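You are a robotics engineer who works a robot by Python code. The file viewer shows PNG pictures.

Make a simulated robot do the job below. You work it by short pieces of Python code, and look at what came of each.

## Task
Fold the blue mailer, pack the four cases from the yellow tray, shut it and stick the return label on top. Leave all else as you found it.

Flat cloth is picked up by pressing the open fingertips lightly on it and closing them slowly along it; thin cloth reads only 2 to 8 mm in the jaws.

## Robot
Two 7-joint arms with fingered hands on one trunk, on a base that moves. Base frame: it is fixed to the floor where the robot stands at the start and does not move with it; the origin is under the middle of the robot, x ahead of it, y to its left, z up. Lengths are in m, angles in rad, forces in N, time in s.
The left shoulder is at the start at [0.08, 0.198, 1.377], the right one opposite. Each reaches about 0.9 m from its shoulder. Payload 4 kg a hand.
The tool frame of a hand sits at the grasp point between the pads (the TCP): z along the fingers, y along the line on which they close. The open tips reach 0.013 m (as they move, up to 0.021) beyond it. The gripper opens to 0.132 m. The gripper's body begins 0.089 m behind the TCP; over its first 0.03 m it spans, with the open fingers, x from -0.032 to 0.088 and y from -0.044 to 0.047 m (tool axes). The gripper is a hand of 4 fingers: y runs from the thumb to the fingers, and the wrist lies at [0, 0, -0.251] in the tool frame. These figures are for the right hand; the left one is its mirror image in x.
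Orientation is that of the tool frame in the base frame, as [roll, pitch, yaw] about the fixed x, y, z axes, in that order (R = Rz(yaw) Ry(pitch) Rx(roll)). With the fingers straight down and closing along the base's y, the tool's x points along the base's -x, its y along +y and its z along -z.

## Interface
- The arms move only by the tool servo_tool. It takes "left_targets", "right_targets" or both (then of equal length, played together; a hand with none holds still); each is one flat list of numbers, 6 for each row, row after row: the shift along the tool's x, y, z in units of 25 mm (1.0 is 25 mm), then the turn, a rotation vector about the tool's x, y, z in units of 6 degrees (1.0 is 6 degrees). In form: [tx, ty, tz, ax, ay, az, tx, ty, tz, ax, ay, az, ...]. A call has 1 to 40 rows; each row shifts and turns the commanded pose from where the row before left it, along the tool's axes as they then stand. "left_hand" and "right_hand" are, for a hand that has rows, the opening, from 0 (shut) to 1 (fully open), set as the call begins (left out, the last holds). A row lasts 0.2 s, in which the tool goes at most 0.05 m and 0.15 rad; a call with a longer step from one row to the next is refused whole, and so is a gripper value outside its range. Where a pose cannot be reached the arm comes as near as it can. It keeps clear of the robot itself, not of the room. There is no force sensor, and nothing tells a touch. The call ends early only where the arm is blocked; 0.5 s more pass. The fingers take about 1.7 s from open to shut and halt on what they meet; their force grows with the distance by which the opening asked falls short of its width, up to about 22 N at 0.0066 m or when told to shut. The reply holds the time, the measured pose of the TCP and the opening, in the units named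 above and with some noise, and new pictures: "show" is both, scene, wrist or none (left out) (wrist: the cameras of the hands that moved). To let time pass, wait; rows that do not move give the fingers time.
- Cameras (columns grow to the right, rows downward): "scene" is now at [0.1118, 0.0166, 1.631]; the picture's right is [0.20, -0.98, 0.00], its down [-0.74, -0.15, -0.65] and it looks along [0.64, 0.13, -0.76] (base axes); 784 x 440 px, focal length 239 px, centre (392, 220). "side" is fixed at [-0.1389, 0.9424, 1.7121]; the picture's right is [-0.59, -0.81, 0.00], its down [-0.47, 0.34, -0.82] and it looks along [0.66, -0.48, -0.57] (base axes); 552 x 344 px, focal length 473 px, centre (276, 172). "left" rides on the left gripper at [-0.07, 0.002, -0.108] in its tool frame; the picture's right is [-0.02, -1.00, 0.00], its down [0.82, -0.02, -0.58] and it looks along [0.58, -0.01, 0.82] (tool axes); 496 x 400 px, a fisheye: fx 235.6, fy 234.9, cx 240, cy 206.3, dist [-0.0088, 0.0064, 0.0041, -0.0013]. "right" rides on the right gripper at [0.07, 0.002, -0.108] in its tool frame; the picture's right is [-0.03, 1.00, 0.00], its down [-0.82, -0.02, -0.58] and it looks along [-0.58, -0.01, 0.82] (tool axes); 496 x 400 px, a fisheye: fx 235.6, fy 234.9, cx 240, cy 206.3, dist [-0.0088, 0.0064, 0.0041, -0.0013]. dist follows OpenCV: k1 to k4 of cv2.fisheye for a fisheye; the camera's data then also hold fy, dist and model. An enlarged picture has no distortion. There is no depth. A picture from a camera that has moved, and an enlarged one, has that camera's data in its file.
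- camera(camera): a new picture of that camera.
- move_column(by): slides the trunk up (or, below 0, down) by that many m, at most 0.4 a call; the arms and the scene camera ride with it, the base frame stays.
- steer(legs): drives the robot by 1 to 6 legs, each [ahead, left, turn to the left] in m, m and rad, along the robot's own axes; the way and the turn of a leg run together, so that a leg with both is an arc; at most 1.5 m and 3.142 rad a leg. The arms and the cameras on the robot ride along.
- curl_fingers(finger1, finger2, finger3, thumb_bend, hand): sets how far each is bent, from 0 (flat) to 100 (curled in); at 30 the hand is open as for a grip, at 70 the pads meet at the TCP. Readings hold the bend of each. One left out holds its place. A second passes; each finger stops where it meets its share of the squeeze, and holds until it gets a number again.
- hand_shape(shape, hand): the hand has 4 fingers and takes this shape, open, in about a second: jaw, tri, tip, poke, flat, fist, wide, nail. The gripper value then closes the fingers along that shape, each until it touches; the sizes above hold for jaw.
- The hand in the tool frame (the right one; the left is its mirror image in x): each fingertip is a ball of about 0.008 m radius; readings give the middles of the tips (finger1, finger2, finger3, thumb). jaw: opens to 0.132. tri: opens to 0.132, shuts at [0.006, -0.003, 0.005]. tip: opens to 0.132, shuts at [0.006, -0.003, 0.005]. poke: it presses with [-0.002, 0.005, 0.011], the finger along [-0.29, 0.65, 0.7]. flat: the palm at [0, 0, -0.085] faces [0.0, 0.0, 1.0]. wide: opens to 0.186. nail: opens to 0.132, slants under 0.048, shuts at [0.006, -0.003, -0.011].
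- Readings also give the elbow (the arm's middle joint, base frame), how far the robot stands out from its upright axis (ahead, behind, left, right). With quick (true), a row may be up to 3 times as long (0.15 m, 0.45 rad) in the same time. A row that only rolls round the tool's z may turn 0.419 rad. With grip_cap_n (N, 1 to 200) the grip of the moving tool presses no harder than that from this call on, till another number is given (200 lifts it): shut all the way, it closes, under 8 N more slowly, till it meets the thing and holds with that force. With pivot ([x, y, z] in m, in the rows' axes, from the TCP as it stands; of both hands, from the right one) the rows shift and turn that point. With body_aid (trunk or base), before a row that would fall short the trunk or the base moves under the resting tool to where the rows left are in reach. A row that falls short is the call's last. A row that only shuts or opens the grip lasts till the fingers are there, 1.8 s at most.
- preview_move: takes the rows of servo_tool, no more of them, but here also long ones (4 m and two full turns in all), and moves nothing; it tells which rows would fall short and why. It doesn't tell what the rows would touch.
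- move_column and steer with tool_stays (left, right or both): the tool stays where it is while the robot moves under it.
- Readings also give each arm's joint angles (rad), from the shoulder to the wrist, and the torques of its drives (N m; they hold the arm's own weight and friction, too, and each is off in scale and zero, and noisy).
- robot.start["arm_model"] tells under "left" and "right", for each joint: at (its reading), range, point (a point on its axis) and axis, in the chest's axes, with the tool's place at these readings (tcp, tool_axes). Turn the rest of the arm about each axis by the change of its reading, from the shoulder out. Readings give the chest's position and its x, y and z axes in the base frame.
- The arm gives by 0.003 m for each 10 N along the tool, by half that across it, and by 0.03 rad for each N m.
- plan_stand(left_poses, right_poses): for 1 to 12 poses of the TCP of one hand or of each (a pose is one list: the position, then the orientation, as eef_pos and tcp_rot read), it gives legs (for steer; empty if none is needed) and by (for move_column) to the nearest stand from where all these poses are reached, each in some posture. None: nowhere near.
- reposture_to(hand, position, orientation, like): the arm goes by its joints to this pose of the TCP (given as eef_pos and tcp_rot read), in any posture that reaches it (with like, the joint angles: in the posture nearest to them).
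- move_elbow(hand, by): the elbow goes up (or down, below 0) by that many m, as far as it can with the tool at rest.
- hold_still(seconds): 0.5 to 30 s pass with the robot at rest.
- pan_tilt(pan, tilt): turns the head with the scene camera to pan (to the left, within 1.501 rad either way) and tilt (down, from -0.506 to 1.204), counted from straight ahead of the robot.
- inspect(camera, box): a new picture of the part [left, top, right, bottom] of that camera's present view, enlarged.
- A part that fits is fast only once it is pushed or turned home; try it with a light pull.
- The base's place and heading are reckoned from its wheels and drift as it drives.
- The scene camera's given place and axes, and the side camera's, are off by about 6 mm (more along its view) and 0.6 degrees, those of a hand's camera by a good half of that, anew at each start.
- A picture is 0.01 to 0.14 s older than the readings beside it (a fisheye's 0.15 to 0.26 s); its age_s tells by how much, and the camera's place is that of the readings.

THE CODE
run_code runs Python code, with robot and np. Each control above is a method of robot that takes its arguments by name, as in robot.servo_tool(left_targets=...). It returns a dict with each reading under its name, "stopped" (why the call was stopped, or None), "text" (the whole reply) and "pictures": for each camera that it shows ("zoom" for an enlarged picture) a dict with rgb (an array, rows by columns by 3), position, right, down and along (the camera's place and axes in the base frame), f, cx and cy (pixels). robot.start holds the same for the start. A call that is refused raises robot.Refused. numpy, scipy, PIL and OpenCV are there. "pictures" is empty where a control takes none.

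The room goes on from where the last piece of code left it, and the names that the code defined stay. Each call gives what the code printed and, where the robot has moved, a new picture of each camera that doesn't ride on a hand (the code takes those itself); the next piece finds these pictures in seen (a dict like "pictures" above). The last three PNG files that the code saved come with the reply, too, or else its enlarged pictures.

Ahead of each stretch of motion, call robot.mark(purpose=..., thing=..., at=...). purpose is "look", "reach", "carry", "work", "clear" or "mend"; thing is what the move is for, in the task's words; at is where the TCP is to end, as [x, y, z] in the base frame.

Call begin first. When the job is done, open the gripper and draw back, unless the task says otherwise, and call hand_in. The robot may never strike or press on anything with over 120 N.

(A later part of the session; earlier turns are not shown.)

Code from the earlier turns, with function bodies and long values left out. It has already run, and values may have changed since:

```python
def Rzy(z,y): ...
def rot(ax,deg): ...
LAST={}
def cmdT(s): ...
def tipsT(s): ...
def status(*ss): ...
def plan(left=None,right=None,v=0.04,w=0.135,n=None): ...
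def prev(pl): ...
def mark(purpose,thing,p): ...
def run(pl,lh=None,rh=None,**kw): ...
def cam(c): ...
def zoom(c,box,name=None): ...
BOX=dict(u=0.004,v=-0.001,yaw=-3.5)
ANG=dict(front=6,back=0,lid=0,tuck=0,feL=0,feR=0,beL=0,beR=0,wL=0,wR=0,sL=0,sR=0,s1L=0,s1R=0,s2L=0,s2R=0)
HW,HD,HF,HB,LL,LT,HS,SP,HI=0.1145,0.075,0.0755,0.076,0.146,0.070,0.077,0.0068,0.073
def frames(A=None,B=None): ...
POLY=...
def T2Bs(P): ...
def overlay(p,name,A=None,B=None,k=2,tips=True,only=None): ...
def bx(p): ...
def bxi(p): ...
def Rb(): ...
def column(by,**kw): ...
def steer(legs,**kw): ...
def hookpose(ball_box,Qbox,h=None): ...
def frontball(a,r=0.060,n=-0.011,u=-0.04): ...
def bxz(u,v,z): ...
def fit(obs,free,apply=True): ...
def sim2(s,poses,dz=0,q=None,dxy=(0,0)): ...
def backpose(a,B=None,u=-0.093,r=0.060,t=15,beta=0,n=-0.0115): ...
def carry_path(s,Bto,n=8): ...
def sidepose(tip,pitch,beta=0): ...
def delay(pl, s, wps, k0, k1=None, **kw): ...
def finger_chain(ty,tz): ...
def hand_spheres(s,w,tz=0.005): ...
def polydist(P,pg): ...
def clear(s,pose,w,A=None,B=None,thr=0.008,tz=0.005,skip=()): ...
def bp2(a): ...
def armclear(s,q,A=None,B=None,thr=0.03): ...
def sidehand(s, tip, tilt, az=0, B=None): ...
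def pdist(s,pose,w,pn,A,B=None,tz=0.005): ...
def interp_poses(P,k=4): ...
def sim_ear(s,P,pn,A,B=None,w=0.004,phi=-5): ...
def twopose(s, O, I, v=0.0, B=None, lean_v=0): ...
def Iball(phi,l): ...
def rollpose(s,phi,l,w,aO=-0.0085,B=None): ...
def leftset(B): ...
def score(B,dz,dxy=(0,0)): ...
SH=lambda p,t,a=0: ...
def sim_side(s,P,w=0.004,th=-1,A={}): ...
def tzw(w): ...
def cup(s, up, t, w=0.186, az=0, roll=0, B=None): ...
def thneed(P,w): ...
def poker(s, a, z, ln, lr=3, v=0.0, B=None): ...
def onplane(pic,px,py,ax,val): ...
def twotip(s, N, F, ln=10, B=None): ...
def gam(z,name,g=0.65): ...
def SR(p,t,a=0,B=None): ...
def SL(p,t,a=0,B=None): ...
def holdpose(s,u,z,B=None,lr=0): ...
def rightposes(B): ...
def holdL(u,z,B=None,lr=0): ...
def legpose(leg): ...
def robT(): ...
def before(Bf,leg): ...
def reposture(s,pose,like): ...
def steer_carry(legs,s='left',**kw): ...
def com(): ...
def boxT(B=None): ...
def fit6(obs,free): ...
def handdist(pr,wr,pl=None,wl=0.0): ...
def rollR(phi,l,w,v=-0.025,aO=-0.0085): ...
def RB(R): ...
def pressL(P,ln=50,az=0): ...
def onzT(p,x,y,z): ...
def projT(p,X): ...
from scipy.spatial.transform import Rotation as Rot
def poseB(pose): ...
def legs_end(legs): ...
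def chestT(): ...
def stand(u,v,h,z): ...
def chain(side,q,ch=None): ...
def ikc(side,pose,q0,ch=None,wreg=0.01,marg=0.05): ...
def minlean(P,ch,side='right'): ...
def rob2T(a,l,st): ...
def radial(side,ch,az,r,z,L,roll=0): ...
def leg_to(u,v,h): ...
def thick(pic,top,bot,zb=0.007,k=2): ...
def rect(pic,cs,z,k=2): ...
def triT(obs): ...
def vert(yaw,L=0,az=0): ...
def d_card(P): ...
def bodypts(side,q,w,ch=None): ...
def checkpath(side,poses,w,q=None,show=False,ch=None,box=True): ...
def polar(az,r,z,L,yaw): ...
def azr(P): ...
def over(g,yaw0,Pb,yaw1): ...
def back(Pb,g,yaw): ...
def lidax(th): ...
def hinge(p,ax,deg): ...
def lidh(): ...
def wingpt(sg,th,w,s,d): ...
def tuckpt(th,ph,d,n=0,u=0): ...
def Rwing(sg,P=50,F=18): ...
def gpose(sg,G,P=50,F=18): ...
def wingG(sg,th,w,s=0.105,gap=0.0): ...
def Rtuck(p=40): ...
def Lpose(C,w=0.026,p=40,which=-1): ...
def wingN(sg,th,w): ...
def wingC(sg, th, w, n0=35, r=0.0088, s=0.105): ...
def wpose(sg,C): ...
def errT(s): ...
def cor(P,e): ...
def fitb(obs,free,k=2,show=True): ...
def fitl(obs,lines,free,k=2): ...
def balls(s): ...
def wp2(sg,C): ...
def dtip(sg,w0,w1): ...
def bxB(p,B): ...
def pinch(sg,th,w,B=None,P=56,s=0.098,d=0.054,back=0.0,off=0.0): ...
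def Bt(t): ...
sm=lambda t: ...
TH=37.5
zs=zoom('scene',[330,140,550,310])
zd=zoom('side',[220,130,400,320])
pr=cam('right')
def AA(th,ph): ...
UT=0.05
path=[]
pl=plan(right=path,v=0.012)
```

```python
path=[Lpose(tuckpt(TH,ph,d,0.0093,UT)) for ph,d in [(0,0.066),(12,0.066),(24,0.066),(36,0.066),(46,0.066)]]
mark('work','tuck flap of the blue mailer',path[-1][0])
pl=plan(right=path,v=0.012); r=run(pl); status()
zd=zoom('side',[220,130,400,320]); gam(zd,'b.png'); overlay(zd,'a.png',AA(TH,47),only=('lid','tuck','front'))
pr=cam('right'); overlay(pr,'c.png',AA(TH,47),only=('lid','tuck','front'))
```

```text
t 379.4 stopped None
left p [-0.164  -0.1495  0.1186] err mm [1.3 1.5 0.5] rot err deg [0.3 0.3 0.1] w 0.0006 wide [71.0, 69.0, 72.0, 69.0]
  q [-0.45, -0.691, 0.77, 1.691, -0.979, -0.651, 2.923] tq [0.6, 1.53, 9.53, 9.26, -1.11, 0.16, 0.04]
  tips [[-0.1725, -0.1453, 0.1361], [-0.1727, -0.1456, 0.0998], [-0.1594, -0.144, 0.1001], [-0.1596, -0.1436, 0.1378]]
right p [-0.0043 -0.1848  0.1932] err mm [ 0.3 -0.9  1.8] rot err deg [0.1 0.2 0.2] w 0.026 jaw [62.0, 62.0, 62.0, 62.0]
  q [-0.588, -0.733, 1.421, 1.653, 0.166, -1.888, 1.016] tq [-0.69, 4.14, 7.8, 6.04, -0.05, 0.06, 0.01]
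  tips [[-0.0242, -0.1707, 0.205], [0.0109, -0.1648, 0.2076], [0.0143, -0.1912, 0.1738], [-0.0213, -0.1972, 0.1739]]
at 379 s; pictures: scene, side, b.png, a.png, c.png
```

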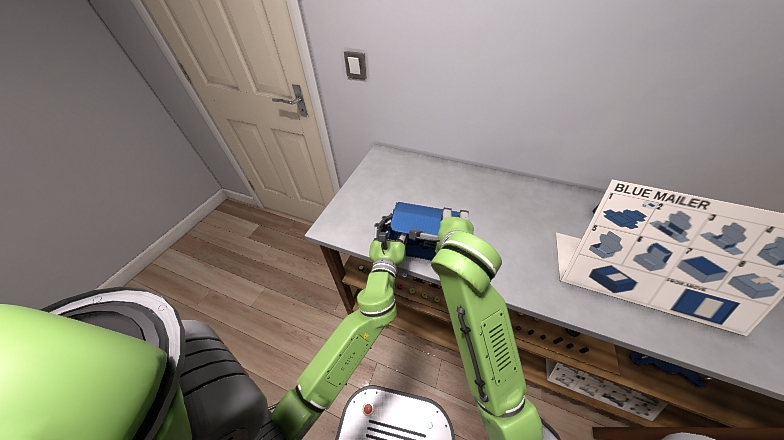

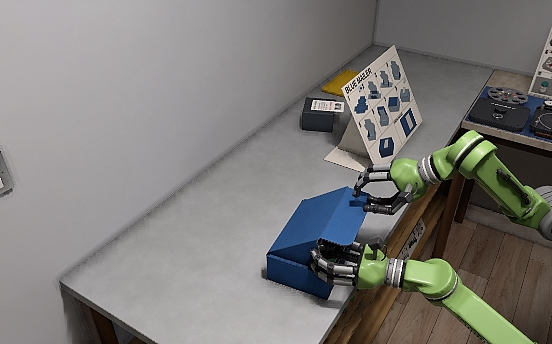

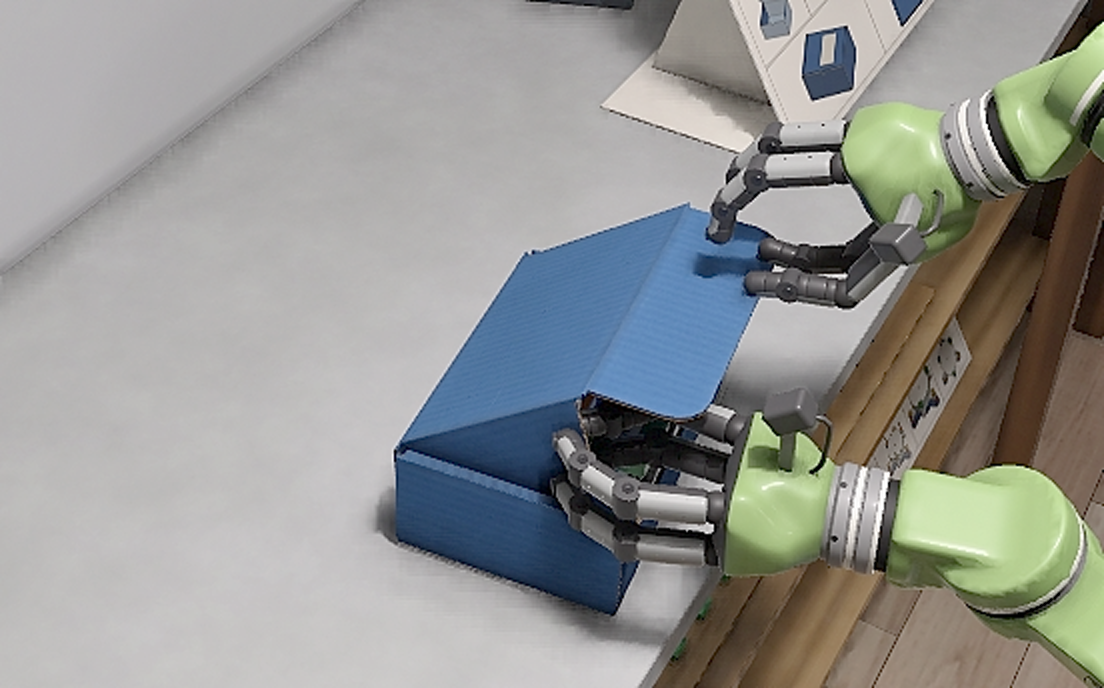

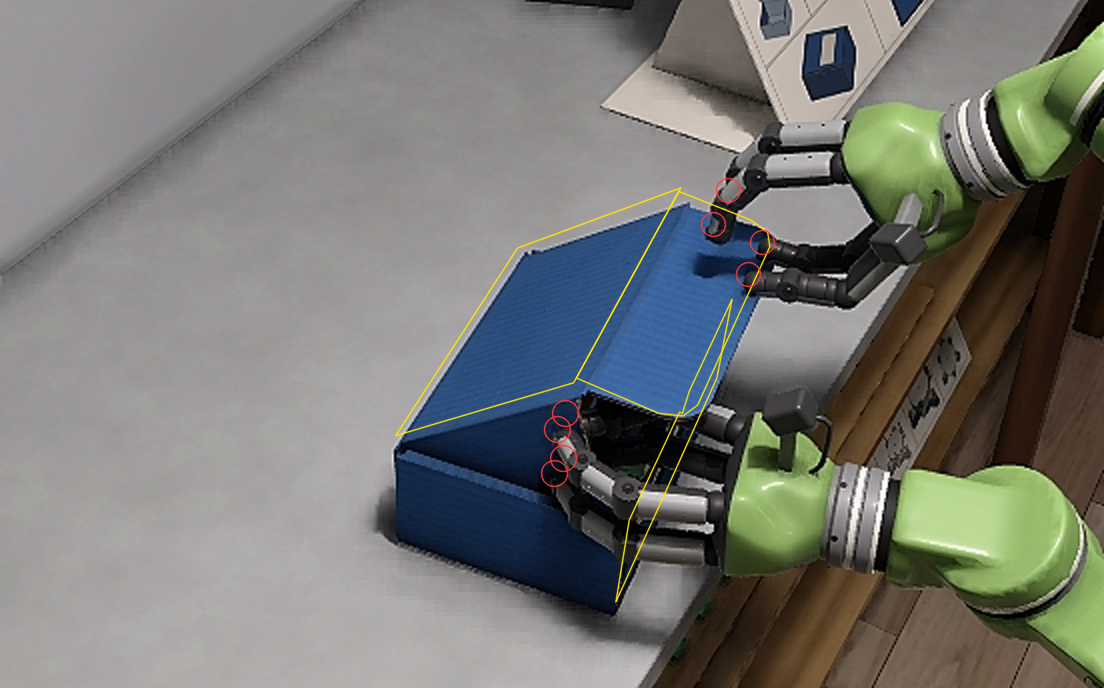

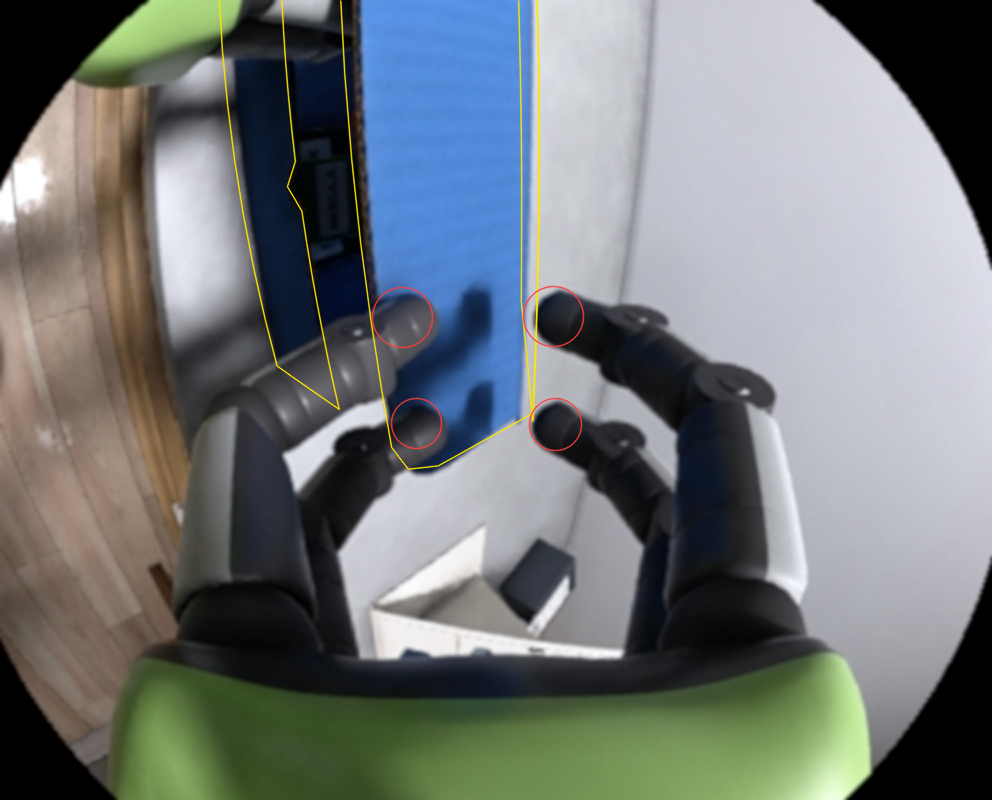

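```python
pL,RL=cmdT('left'); print(bxi(pL), np.round(Rb().T@RL,2))
br=(bx([-0.03,0.108,0.055]), Rb()@rot([0,1,0],-28)@rot([1,0,0],6)@Rzy([0,0,-1],[-1,0,0]))
def slerp(Ra,Rc,f): return Ra@Rot.from_rotvec(Rot.from_matrix(Ra.T@Rc).as_rotvec()*f).as_matrix()
b0=bxi(pL)
w1=(bx(b0+[0,-0.055,0]),RL)
w2=(bx(b0+[-0.04,-0.078,0.0]),RL)
w3=(bx(b0+[-0.10,-0.06,0.003]),slerp(RL,br[1],0.1))
w4=(bx([-0.215,0.02,0.125]),slerp(RL,br[1],0.5))
w5=(bx([-0.16,0.125,0.11]),slerp(RL,br[1],0.9))
w6=(bx([-0.06,0.13,0.075]),br[1])
w7=(bx([-0.03,0.116,0.055]),br[1])
wpsL=[w1,w2,w3,w4,w5,w6,w7]
pl=plan(left=wpsL,v=0.035,w=0.13); print(len(pl['left']),prev(pl))
A=AA(36,35)
q=LAST['left_joint angles']
Pr=Lpose(tuckpt(37.5,36,0.066,0.0093,UT))
for P in pl['left']:
    q,e,an=ikc('left',P,q,None,marg=0.02)
    print(np.round(bxi(P[0]),3),np.round(q,2),round(e*1000),clear('left',P,0.028,A,thr=0.012),handdist(Pr,0.026,P,0.028))
```

```text
[-0.1039 -0.0357  0.1101] [[ 0.09 -0.99 -0.06]
 [-0.05 -0.06  1.  ]
 [-1.   -0.08 -0.05]]
19 every row is in reach
left fingertips at the last pose, as now bent (base frame): [[0.598, 0.463, 0.914], [0.567, 0.445, 0.908], [0.572, 0.436, 0.915], [0.604, 0.454, 0.921]]
[-0.104 -0.055  0.11 ] [-0.48 -0.75  0.76  1.75 -1.   -0.68  2.96] 0 {'feL': ('far+tip', 12), 'sL': ('far+tip', 7)} (70, 'camera', 'camera')
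[-0.104 -0.089  0.11 ] [-0.56 -0.68  0.46  2.01 -0.98 -0.78  2.98] 0 {'front': ('far-tip', 11), 'sL': ('far+tip', 10)} (72, 'camera', 'camera')
[-0.133 -0.107  0.11 ] [-0.47 -0.77  0.44  2.09 -0.99 -0.67  2.95] 0 {} (98, 'camera', 'camera')
[-0.165 -0.107  0.111] [-0.26 -0.9   0.59  2.07 -0.71 -0.48  2.61] 0 {} (125, 'camera', 'camera')
[-0.198 -0.098  0.113] [-0.01 -0.9   0.64  2.08  0.08 -0.49  1.85] 0 {} (148, 'camera', 'body')
[-0.206 -0.075  0.115] [ 0.09 -0.83  0.75  2.03  0.39 -0.78  1.73] 0 {} (149, 'camera', 'body')
[-0.208 -0.05   0.118] [ 0.14 -0.74  0.87  1.92  0.55 -1.06  1.79] 0 {} (150, 'camera', 'body')
[-0.211 -0.025  0.12 ] [ 0.17 -0.63  0.99  1.77  0.68 -1.32  1.88] 0 {} (151, 'camera', 'wrist')
[-0.213  0.     0.123] [ 0.2  -0.48  1.08  1.58  0.8  -1.54  1.97] 0 {} (159, 'camera', 'wrist')
[-0.212  0.025  0.124] [ 0.2  -0.32  1.14  1.37  0.91 -1.72  2.06] 0 {} (172, 'camera', 'wrist')
[-0.2    0.048  0.121] [ 0.18 -0.15  1.14  1.17  0.98 -1.84  2.15] 0 {} (182, 'camera', 'wrist')
[-0.188  0.071  0.118] [ 0.16  0.05  1.1   0.95  1.05 -1.94  2.21] 0 {} (200, 'camera', 'wrist')
[-0.176  0.094  0.114] [ 0.14  0.28  1.01  0.74  1.11 -2.01  2.26] 0 {} (209, 'cam+tip', 'far-f1')
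[-0.164  0.117  0.111] [ 0.13  0.55  0.84  0.54  1.14 -2.04  2.26] 0 {} (219, 'cam+tip', 'far-f1')
[-0.139  0.126  0.103] [ 0.09  0.71  0.7   0.44  1.14 -2.01  2.27] 0 {} (214, 'cam+tip', 'far-f1')
[-0.107  0.128  0.091] [ 0.04  0.78  0.62  0.39  1.12 -1.98  2.27] 0 {} (200, 'cam+tip', 'far-f0')
[-0.074  0.129  0.08 ] [-0.01  0.87  0.51  0.34  1.1  -1.93  2.27] 0 {} (190, 'cam+tip', 'body')
[-0.045  0.123  0.065] [-0.06  0.87  0.49  0.35  1.08 -1.89  2.28] 0 {'back': ('far+f1', 8), 'lid': ('far+f1', 9)} (172, 'cam+tip', 'block')
[-0.03   0.116  0.055] [-0.08  0.81  0.51  0.37  1.07 -1.87  2.3 ] 0 {'back': ('far+f0', 0), 'lid': ('far+f0', 0), 'wL': ('far+f0', 7)} (160, 'cam+tip', 'block')
at 379 s; pictures: scene, side
```

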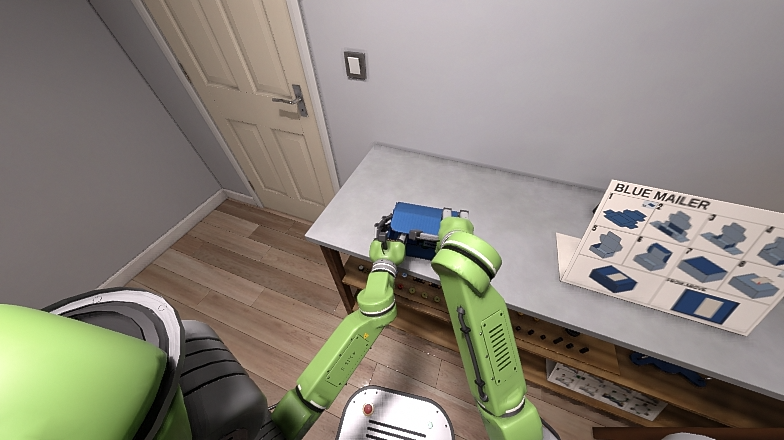

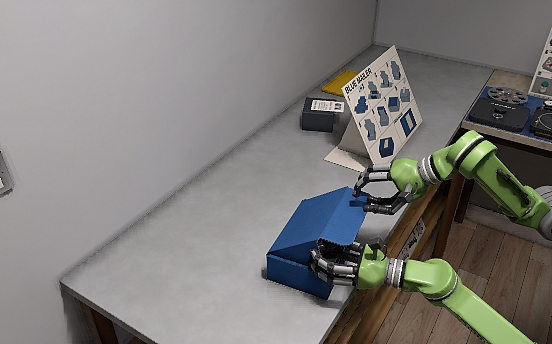

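```python
def fingerd(s,P,w,panels,A=None):
    C,r,nm=hand_spheres(s,w); X=P[0]+C@P[1].T; F=frames(A); out={}
    d=np.full(len(X),9.)
    for pn in panels:
        Mi=np.linalg.inv(F[pn]); d=np.minimum(d,polydist(X@Mi[:3,:3].T+Mi[:3,3],POLY[pn])-r)
    for key in ('far+','far-','cam+','cam-','body','block','neck','camera','wrist'):
        idx=[i for i,n in enumerate(nm) if n.startswith(key) and (key=='camera' or not n.startswith('camera'))]
        i=idx[int(np.argmin(d[idx]))]; out[key]=(round(d[i]*1000,1),np.round(bxi(X[i]),3).tolist())
    return out
def brace(u,v,z,yaw,lean=28,tilt=6): return (bx([u,v,z]), Rb()@rot([0,0,1],yaw)@rot([0,1,0],-lean)@rot([1,0,0],tilt)@Rzy([0,0,-1],[-1,0,0]))
for yaw in (0,-3,-5,-7):
    P=brace(0.02,0.115,0.05,yaw); o=fingerd('left',P,0.028,('back','lid'),AA(37,40))
    print(yaw,o['far+'],o['far-'],o['body'],o['block'],o['neck'],o['wrist'])
    q_,e,an=ikc('left',P,q,None,marg=0.02); print('   ',np.round(q_,2),round(e*1000,1),clear('left',P,0.028,AA(37,40),thr=0.02))
print(chestT(), LAST['left_elbow'] if 'left_elbow' in LAST else [k for k in LAST])
```

```text
0 (np.float64(-2.2), [-0.045, 0.091, 0.075]) (np.float64(4.1), [0.049, 0.096, 0.076]) (np.float64(23.4), [-0.056, 0.084, 0.124]) (np.float64(43.2), [-0.026, 0.064, 0.162]) (np.float64(55.2), [-0.05, 0.099, 0.182]) (np.float64(97.7), [-0.097, 0.089, 0.27])
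    [-0.16  0.86  0.45  0.36  1.02 -1.79  2.32] 0.0 {'back': ('far+f0', -2), 'lid': ('far+f0', -1)}
-3 (np.float64(1.2), [-0.046, 0.095, 0.075]) (np.float64(2.6), [0.048, 0.094, 0.076]) (np.float64(25.9), [-0.057, 0.088, 0.124]) (np.float64(44.7), [-0.029, 0.067, 0.162]) (np.float64(57.5), [-0.051, 0.103, 0.182]) (np.float64(101.4), [-0.098, 0.095, 0.27])
    [-0.16  0.92  0.39  0.34  1.03 -1.8   2.26] 0.0 {'back': ('far+f0', 1), 'lid': ('far+f0', 3)}
-5 (np.float64(3.5), [-0.046, 0.097, 0.075]) (np.float64(1.6), [0.048, 0.093, 0.076]) (np.float64(27.5), [-0.058, 0.091, 0.124]) (np.float64(45.8), [-0.03, 0.068, 0.162]) (np.float64(59.0), [-0.051, 0.105, 0.182]) (np.float64(103.9), [-0.099, 0.099, 0.27])
    [-0.16  0.96  0.35  0.33  1.04 -1.8   2.22] 0.0 {'back': ('far-f2', 2), 'lid': ('far-f1', 3)}
-7 (np.float64(5.9), [-0.047, 0.099, 0.075]) (np.float64(0.6), [0.047, 0.092, 0.076]) (np.float64(29.1), [-0.059, 0.094, 0.124]) (np.float64(46.8), [-0.032, 0.07, 0.162]) (np.float64(60.5), [-0.051, 0.108, 0.182]) (np.float64(106.4), [-0.1, 0.103, 0.27])
    [-0.16  1.01  0.29  0.32  1.05 -1.8   2.18] 0.0 {'back': ('far-f2', 1), 'lid': ('far-f2', 2)}
(array([ 0.0231, -0.6803,  0.4004]), array([[-0.1537, -0.9881, -0.0002],
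       [ 0.9881, -0.1537,  0.0009],
       [-0.0009,  0.    ,  1.    ]])) [-0.0979, 0.2716, 0.9592]
at 379 s; pictures: none, as the robot has not moved
```

```python
for tilt,yaw,v in ((10,-6,0.118),(10,-7,0.118),(12,-8,0.119)):
    P=brace(0.018,v,0.05,yaw,30,tilt); o=fingerd('left',P,0.028,('back','lid'),AA(40,40))
    print(tilt,yaw,o['far+'],o['far-'],o['body'][0],o['block'][0],o['neck'][0],o['wrist'][0],o['camera'][0])
    q_,e,an=ikc('left',P,q,None,marg=0.02); print('   ',np.round(q_,2),round(e*1000,1),clear('left',P,0.028,AA(37,40),thr=0.02))
print(robot.start['arm_model']['left'])
```

```text
10 -6 (np.float64(4.2), [-0.053, 0.096, 0.083]) (np.float64(3.5), [0.045, 0.095, 0.076]) 21.1 36.0 50.0 86.2 99.0
    [-0.14  0.84  0.45  0.39  1.06 -1.77  2.21] 0.0 {'back': ('far-f2', 4), 'lid': ('far-f1', 4)}
10 -7 (np.float64(5.3), [-0.053, 0.097, 0.083]) (np.float64(3.1), [0.044, 0.095, 0.076]) 22.0 36.6 50.8 87.6 99.8
    [-0.14  0.85  0.43  0.39  1.07 -1.78  2.19] 0.0 {'back': ('far-f2', 3), 'lid': ('far-f1', 3)}
12 -8 (np.float64(5.0), [-0.053, 0.097, 0.082]) (np.float64(3.1), [0.042, 0.094, 0.083]) 20.4 33.8 48.4 83.1 99.1
    [-0.14  0.81  0.47  0.42  1.06 -1.77  2.18] 0.0 {'back': ('far-f2', 3), 'lid': ('far-f1', 3)}
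{'at': [0.3358, -0.60528, 1.66051, 0.9519, 1.12975, -2.67925, 2.36492], 'range': [[-1.8675, 1.8675], [-1.15192, 2.16421], [-0.45379, 1.65806], [0.03491, 2.56563], [-2.86234, 2.86234], [-2.86234, 2.86234], [-3.00197, 3.00197]], 'point': [[0.0783, 0.1971, 0.1003], [0.0784, 0.1971, 0.0003], [-0.0116, 0.1656, -0.1379], [0.1431, 0.2197, -0.1892], [0.2411, 0.2538, -0.1805], [0.4185, 0.3158, -0.0925], [0.4187, 0.3159, -0.1625]], 'axis': [[-0.0011, -0.0003, 1.0], [0.3295, -0.9442, 0.0001], [0.3295, -0.9442, 0.0001], [0.3295, -0.9442, 0.0001], [-0.8552, -0.2985, -0.4237], [-0.6193, -0.6075, 0.4974], [-0.0026, -0.0019, 1.0]], 'slides': [False, False, False, False, False, False, False], 'tcp': [0.4192, 0.3162, -0.3439], 'tool_axes': [[-1.0, 0.0005, -0.0026], [0.0005, 1.0, 0.0019], [0.0026, 0.0019, -1.0]]}
at 379 s; pictures: none, as the robot has not moved
```

```python
BR=brace(0.018,0.117,0.05,-5.5,30,10)
w3=(bx(b0+[-0.10,-0.06,0.003]),slerp(RL,BR[1],0.1))
w4=(bx([-0.212,0.02,0.12]),slerp(RL,BR[1],0.5))
w5=(bx([-0.165,0.118,0.10]),slerp(RL,BR[1],0.88))
w6=(bx([-0.06,0.132,0.065]),BR[1])
w7=(bx([0.0,0.128,0.052]),BR[1])
wpsL=[w1,w2,w3,w4,w5,w6,w7,BR]
Pr=Lpose(tuckpt(37.5,38,0.066,0.0093,UT))
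pl=plan(left=wpsL,v=0.032,w=0.13); t_=prev(pl); print(len(pl['left']),t_[:40])
for P in pl['left'][10:]: print(np.round(bxi(P[0]),3),clear('left',P,0.028,AA(38,35),thr=0.014))
assert t_.startswith('every')
mark('clear','left wing of the blue mailer',w1[0])
r=run(plan(left=[cmdT('left')],right=[Pr],v=0.006,n=2),lh=0.15)
print(LAST['left_grip_width'])
mark('reach','back wall of the blue mailer (brace)',BR[0])
pl=plan(left=wpsL,v=0.032,w=0.13)
r=run(pl); status()
zd=zoom('side',[220,130,400,320]); gam(zd,'b.png')
zs=zoom('scene',[330,140,550,310]); overlay(zs,'a.png',AA(36,35),only=('lid','tuck','front'))
pr=cam('right'); overlay(pr,'c.png',AA(36,35),only=('lid','tuck','front'))
```

```text
21 every row is in reach
left fingertips at
[-0.202  0.04   0.116] {}
[-0.192  0.063  0.111] {}
[-0.181  0.086  0.107] {}
[-0.17   0.108  0.102] {}
[-0.148  0.12   0.094] {}
[-0.118  0.124  0.084] {}
[-0.088  0.128  0.074] {}
[-0.058  0.132  0.065] {}
[-0.027  0.13   0.058] {}
[0.003 0.126 0.052] {'back': ('far+f0', 12), 'lid': ('far+f0', 12)}
[0.018 0.117 0.05 ] {'back': ('far-f2', 3), 'lid': ('far+f0', 3)}
0.0276
STOPPED stopped in row 8 (left hand): the arm was blocked (arm near the robot's body); the commanded pose is now the measured one
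t 384.1 stopped stopped in row 8 (left hand): the arm was blocked (arm near the robot's body); the commanded pose is now the measured one
left p [-0.2567 -0.2134  0.1206] err mm [0. 0. 0.] rot err deg [0. 0. 0.] w 0.0281 wide [62.0, 61.0, 62.0, 61.0]
  q [0.051, -1.176, 1.141, 1.752, 0.265, -0.445, 1.663] tq [-0.34, -1.25, 7.16, 7.74, 0.06, 0.77, -0.13]
  tips [[-0.2815, -0.209, 0.1341], [-0.2757, -0.2149, 0.0992], [-0.2328, -0.2079, 0.1054], [-0.2394, -0.2004, 0.1407]]
right p [-0.0034 -0.1843  0.2022] err mm [ 1.3 -0.9  1.5] rot err deg [0.2 0.  0.2] w 0.0258 jaw [62.0, 62.0, 62.0, 62.0]
  q [-0.586, -0.738, 1.452, 1.63, 0.171, -1.894, 1.016] tq [-0.19, 5.86, 9.33, 7.36, -0.38, 0.41, -0.02]
  tips [[-0.0233, -0.1702, 0.214], [0.0118, -0.1643, 0.2166], [0.0159, -0.1907, 0.1827], [-0.0195, -0.1966, 0.1816]]
at 384 s; pictures: scene, side, b.png, a.png, c.png
```

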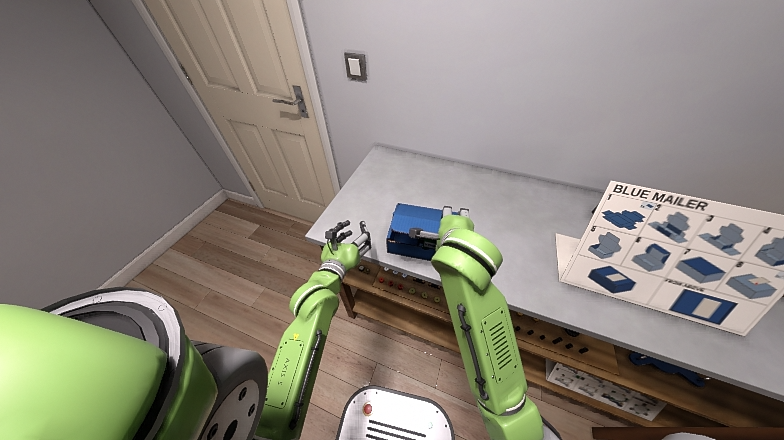

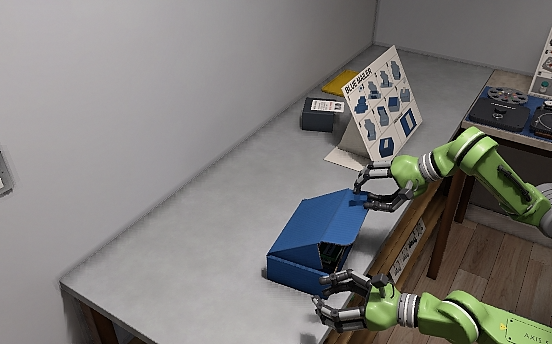

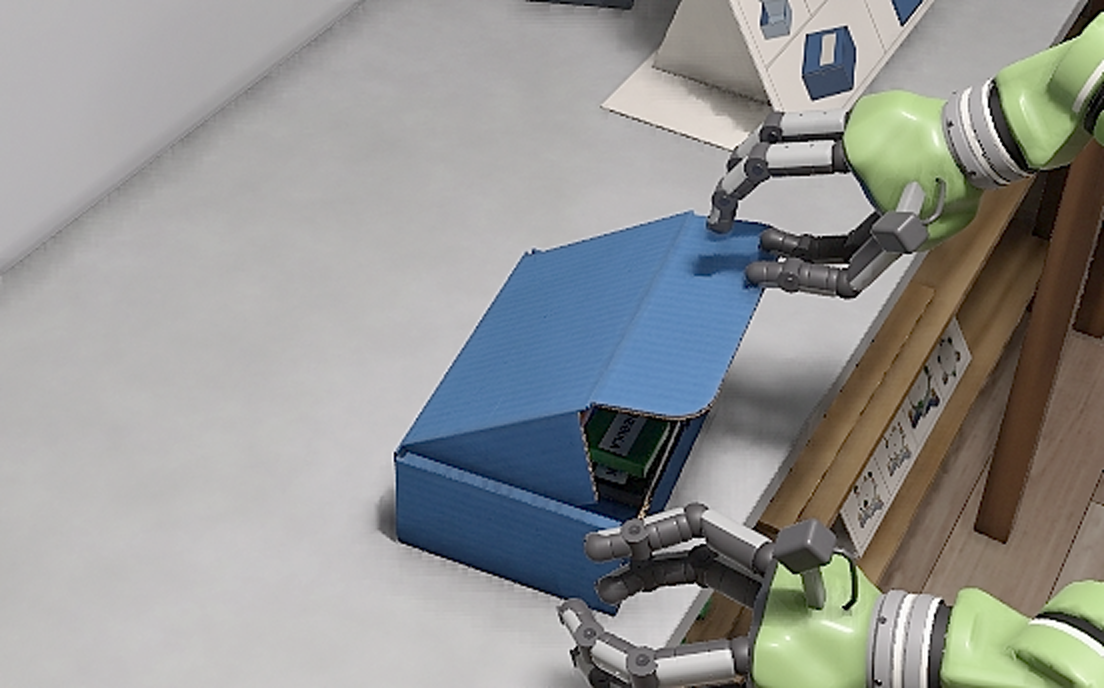

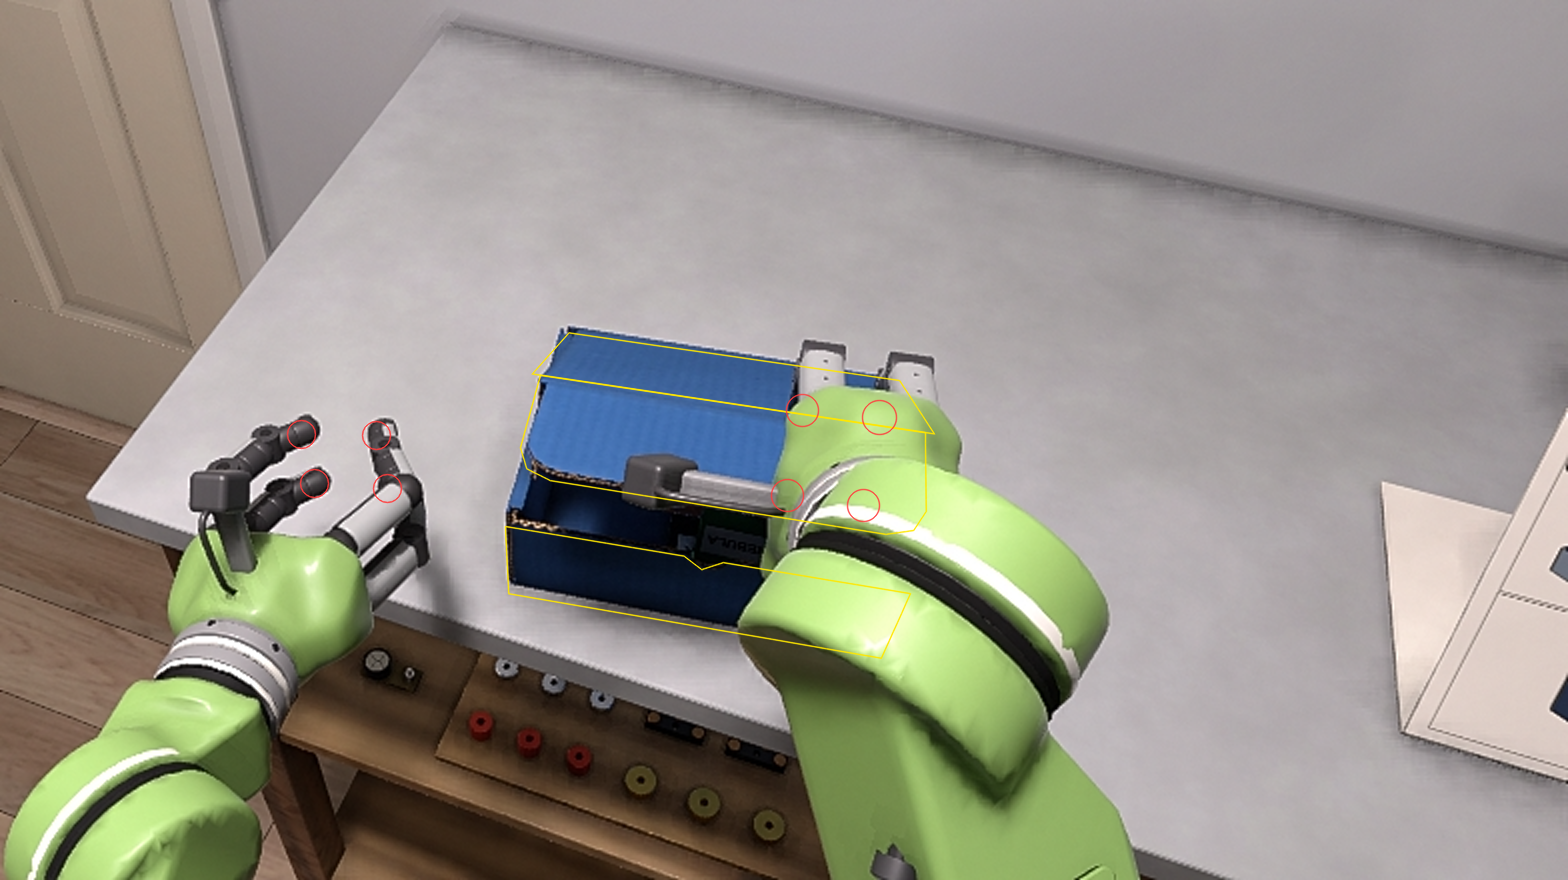

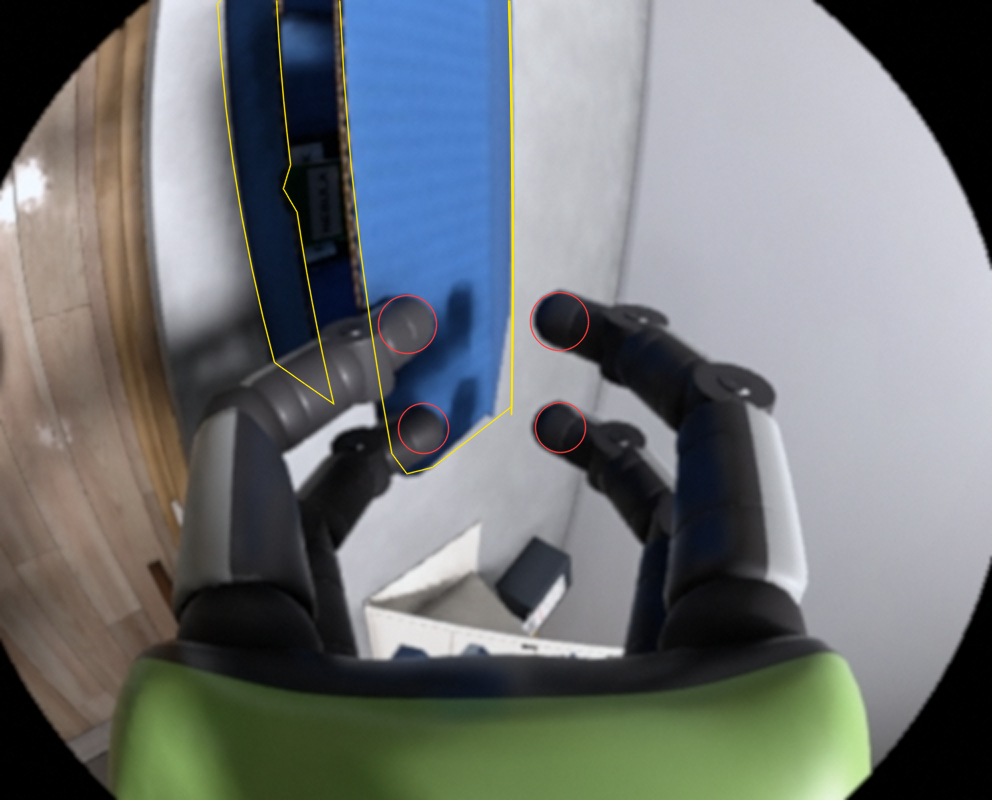

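```python
print(LAST['text'][:1500])
pL,RL2=cmdT('left'); b1=bxi(pL); print(b1)
wA=(bx([b1[0]-0.003,b1[1]+0.11,b1[2]]),RL2)
wB=(bx([-0.198,0.10,0.10]),slerp(RL2,BR[1],0.3))
wC=(bx([-0.16,0.135,0.085]),slerp(RL2,BR[1],0.7))
wD=(bx([-0.07,0.135,0.062]),BR[1])
wpsL=[wA,wB,wC,wD,w7,BR]
pl=plan(left=wpsL,v=0.032,w=0.13); t_=prev(pl); print(len(pl['left']),t_[:40])
q=LAST['left_joint angles']
for P in pl['left']:
    q,e,an=ikc('left',P,q,None,marg=0.02)
    print(np.round(bxi(P[0]),3),np.round(q,2),round(e*1000),clear('left',P,0.028,AA(34,31),thr=0.016))
```

```text
time: 384.1
left_eef_pos: [0.3224, 0.5006, 0.9756]
left_tcp_rot: [-2.627, 1.301, -2.089]
left_grip_width: 0.0281
left_shape: wide
left_bend: [62.0, 61.0, 62.0, 61.0]
left_fingertips: [[-0.0181, 0.0217, 0.0046], [0.0178, 0.0217, 0.0062], [0.0175, -0.0222, 0.0054], [-0.0192, -0.0218, 0.0054]]
left_joint angles: [0.051, -1.176, 1.141, 1.752, 0.265, -0.445, 1.663]
left_joint torques: [-0.34, -1.25, 7.16, 7.74, 0.06, 0.77, -0.13]
left_elbow: [-0.1468, 0.2093, 1.0245]
right_eef_pos: [0.4423, 0.2756, 1.0572]
right_tcp_rot: [2.265, 0.0, 2.101]
right_grip_width: 0.0258
right_shape: jaw
right_bend: [62.0, 62.0, 62.0, 62.0]
right_fingertips: [[0.0175, 0.0199, 0.0055], [-0.0181, 0.0222, 0.0041], [-0.0181, -0.0209, 0.0053], [0.0178, -0.022, 0.0057]]
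right_joint angles: [-0.586, -0.738, 1.452, 1.63, 0.171, -1.894, 1.016]
right_joint torques: [-0.19, 5.86, 9.33, 7.36, -0.38, 0.41, -0.02]
right_elbow: [0.1667, -0.0406, 1.0311]
left joints allow a turn about the tool's z of: [4.712, -1.222]
trunk travel left (down, up): [-0.668, 0.172]
robot x, y, heading: [-0.0098, 0.0716, 0.531]
stands out: [0.528, 0.275, 0.275, 0.341]
chest position: [-0.0116, 0.0686, 1.2585]
chest axes: [[0.863, 0.5051, 0.0004], [-0.5051, 0.863, -0.0003], [-0.0005, 0.0, 1.0]]
head pan, tilt: [0.197, 0.857]
stopped in row 8 (left hand): the arm was blocked (arm near the robot's body); the commanded pose is now the measured one
[-0.2036 -0.0835  0.1126]
18 every row is in reach
left fingertips at
[-0.204 -0.067  0.113] [ 0.05 -1.1   1.15  1.7   0.25 -0.48  1.69] 0 {}
[-0.205 -0.037  0.113] [ 0.04 -0.99  1.17  1.6   0.25 -0.51  1.72] 0 {}
[-0.206 -0.007  0.113] [ 0.04 -0.88  1.18  1.49  0.24 -0.53  1.73] 0 {}
[-0.207  0.023  0.113] [ 0.04 -0.76  1.17  1.39  0.24 -0.55  1.74] 0 {}
[-0.204  0.047  0.109] [ 0.07 -0.65  1.22  1.29  0.39 -0.72  1.72] 0 {}
[-0.201  0.071  0.105] [ 0.09 -0.52  1.25  1.15  0.51 -0.91  1.73] 0 {}
[-0.199  0.095  0.101] [ 0.11 -0.36  1.26  1.    0.61 -1.07  1.76] 0 {}
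[-0.191  0.107  0.097] [ 0.11 -0.22  1.26  0.87  0.7  -1.22  1.81] 0 {}
[-0.182  0.115  0.094] [ 0.12 -0.08  1.25  0.74  0.78 -1.36  1.86] 0 {}
[-0.173  0.123  0.09 ] [ 0.12  0.08  1.2   0.6   0.85 -1.48  1.9 ] 0 {}
[-0.163  0.132  0.086] [ 0.11  0.26  1.12  0.46  0.92 -1.58  1.93] 0 {}
[-0.142  0.135  0.08 ] [ 0.09  0.43  1.01  0.34  0.97 -1.65  1.97] 0 {}
[-0.113  0.135  0.073] [ 0.05  0.6   0.87  0.23  1.02 -1.7   2.  ] 0 {}
[-0.084  0.135  0.065] [ 0.02  0.83  0.64  0.15  1.05 -1.73  2.02] 0 {}
[-0.054  0.133  0.06 ] [-0.02  0.96  0.48  0.13  1.06 -1.72  2.03] 0 {}
[-0.025  0.13   0.056] [-0.07  0.94  0.48  0.14  1.04 -1.68  2.05] 0 {}
[0.004 0.126 0.052] [-0.12  0.92  0.5   0.14  1.02 -1.65  2.08] 0 {'back': ('far+f0', 11), 'lid': ('far+f0', 11)}
[0.018 0.117 0.05 ] [-0.15  0.85  0.58  0.15  1.01 -1.65  2.12] 0 {'back': ('far-f2', 3), 'lid': ('far+f0', 3)}
at 384 s; pictures: scene, side
```

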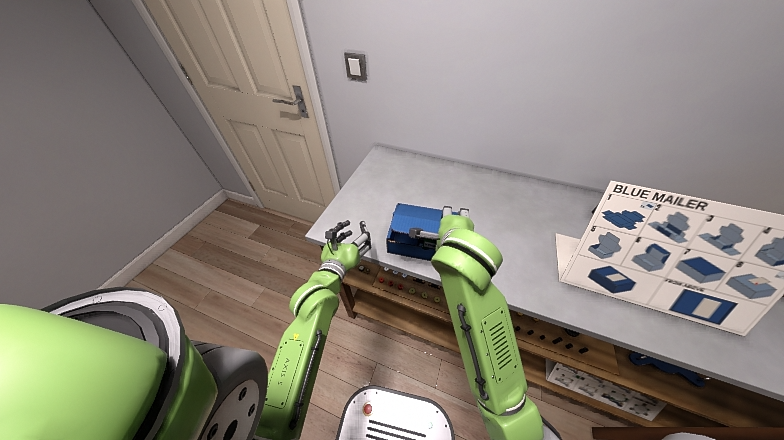

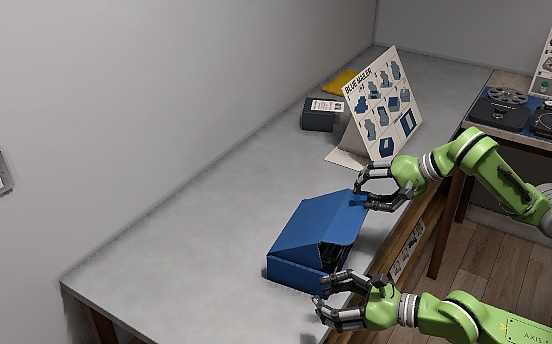

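```python
for k in ('front','back','lid','tuck','wL'): print(k,np.round(np.array(POLY[k]),4).tolist())
print(HD,HB,LL)
z2=zoom('scene',[385,195,465,265]); gam(z2,'a.png',0.6); overlay(z2,'b.png',AA(34,31),only=('lid','tuck','front','back'))
pl_=cam('left'); gam(pl_,'c.png')
```

```text
front [[-0.113, -0.075], [-0.113, -0.1505], [-0.011, -0.1505], [0.0, -0.1395], [0.011, -0.1505], [0.113, -0.1505], [0.113, -0.075]]
back [[-0.113, 0.075], [-0.113, 0.151], [0.113, 0.151], [0.113, 0.075]]
lid [[-0.1055, 0.151], [-0.1055, 0.297], [0.1055, 0.297], [0.1055, 0.151]]
tuck [[-0.101, 0.297], [-0.101, 0.349], [-0.095, 0.362], [-0.082, 0.367], [0.082, 0.367], [0.095, 0.362], [0.101, 0.349], [0.101, 0.297]]
wL [[-0.1055, 0.153], [-0.125, 0.16], [-0.143, 0.174], [-0.171, 0.215], [-0.171, 0.268], [-0.1055, 0.29]]
0.075 0.076 0.146
at 384 s; pictures: a.png, b.png, c.png
```

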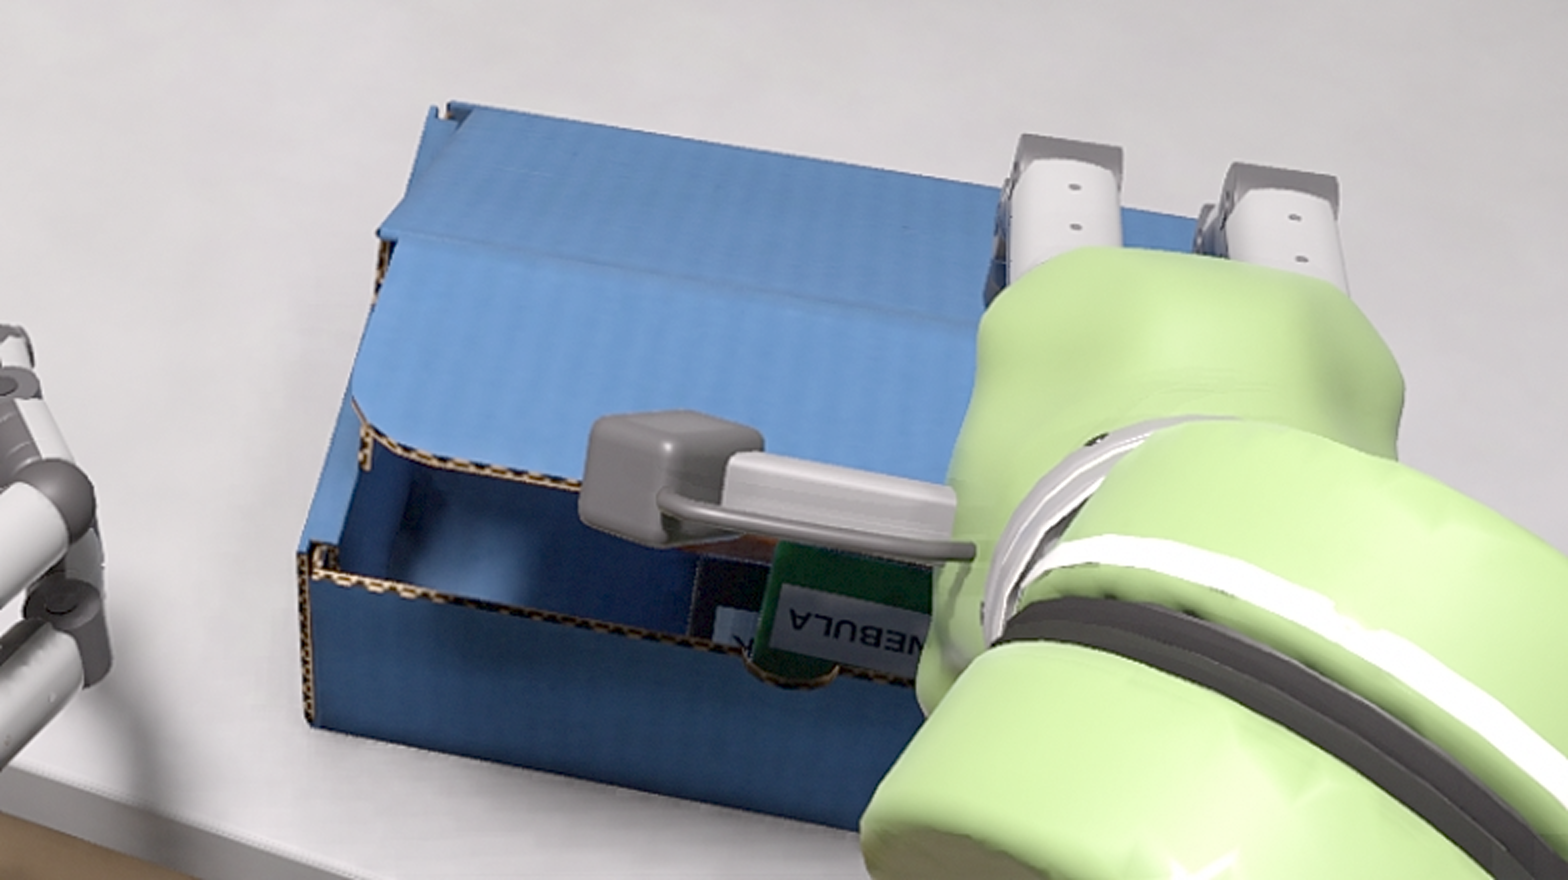

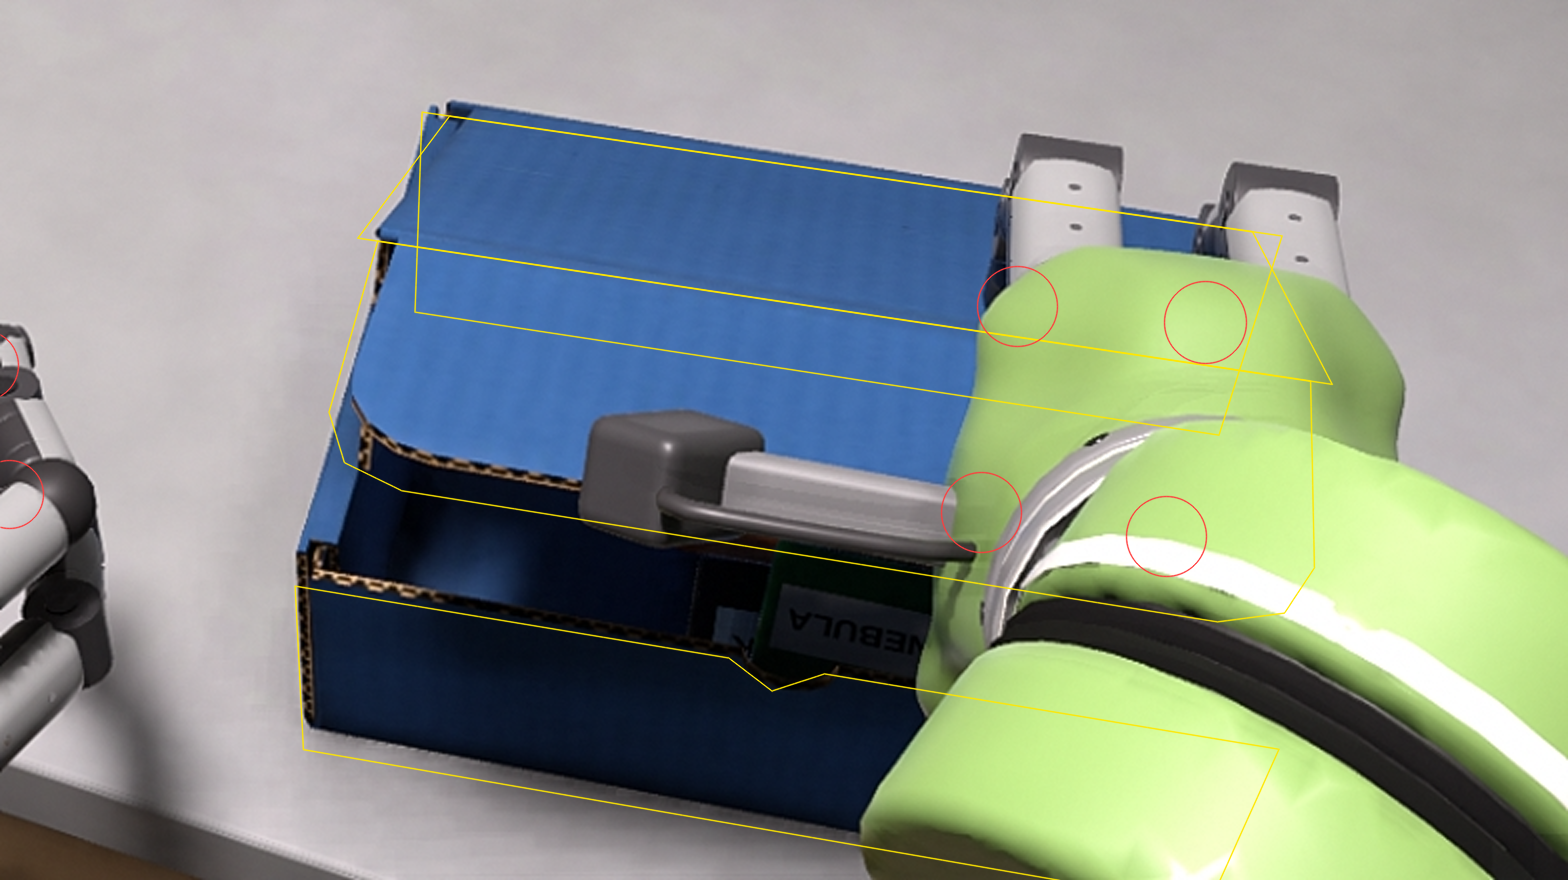

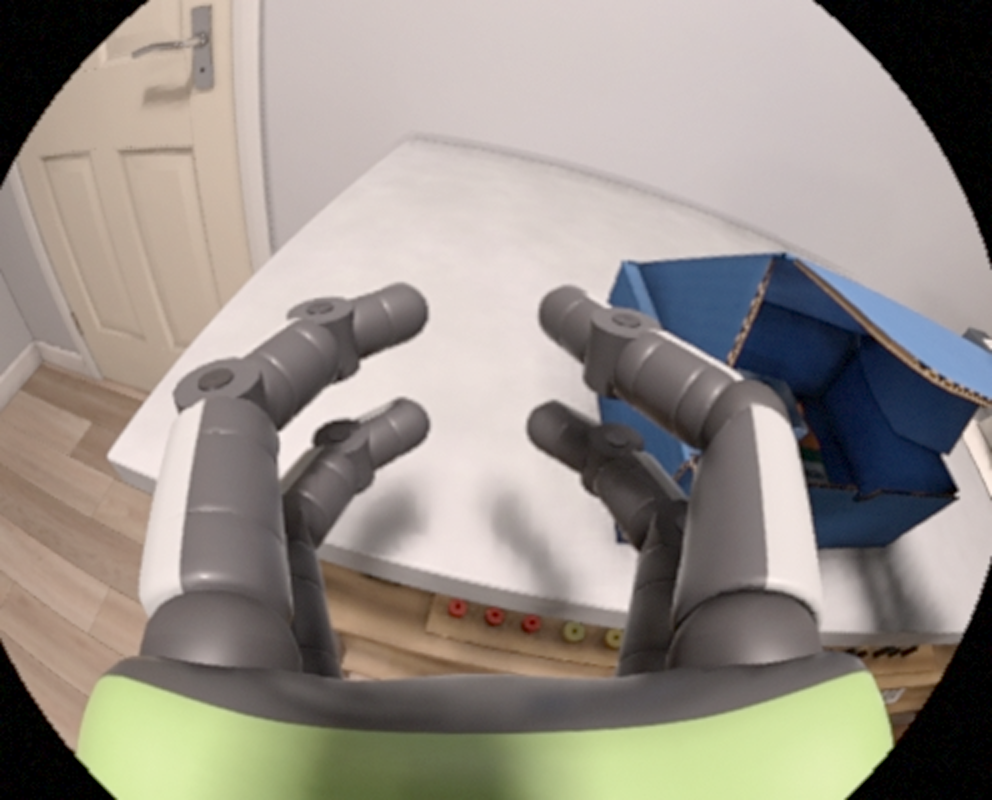

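```python
ANG.update(AA(34,31))
obs=[(z2,315,572,'front',-0.113,-0.1505),(z2,742,650,'front',-0.011,-0.1505),(z2,838,668,'front',0.011,-0.1505),(z2,378,233,'lid',-0.1055,0.297),(z2,313,726,'front',-0.113,-0.075)]
lines=[(z2,[(450,462),(570,484)],'tuck',(-0.08,0.367),(0.08,0.367),0),(z2,[(500,110),(990,187)],'back',(-0.1,0.151),(0.1,0.151),0),(z2,[(500,251),(950,322)],'lid',(-0.1,0.297),(0.1,0.297),0),(z2,[(400,743),(850,829)],'front',(-0.1,-0.075),(0.1,-0.075),0)]
A1,B1=fitl(obs,lines,['u','v','yaw','lid','tuck','front','back'])
print(180-A1['back']-A1['lid'])
overlay(pl_,'a.png',A1,B1,only=('lid','tuck','front','sL','wL','wR'))
overlay(pr,'b.png',A1,B1,only=('lid','tuck','front','wR'))
zt=zoom('scene',[345,205,395,255]); overlay(zt,'c.png',A1,B1,only=('front',))
print([np.round(bxi(t),4) for t in tipsT('right')])
```

```text
{'u': -0.0645, 'v': -0.0946, 'yaw': 7.6223, 'lid': 59.1379, 'tuck': 24.2857, 'front': 85.7032, 'back': 87.4835} res mm [-1.1 -0.1 -0.1 -0.  -0.2 -0.2 -0.4 -0.6  1.8  0.6 -0.1  0.1  0.1  0.   0.1 -0.6 -0.1  0.2]
33.37854979200358
[array([ 0.0336, -0.0762,  0.206 ]), array([ 0.0692, -0.0757,  0.2086]), array([ 0.0693, -0.1023,  0.1747]), array([ 0.0334, -0.1028,  0.1736])]
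at 384 s; pictures: a.png, b.png, c.png
```

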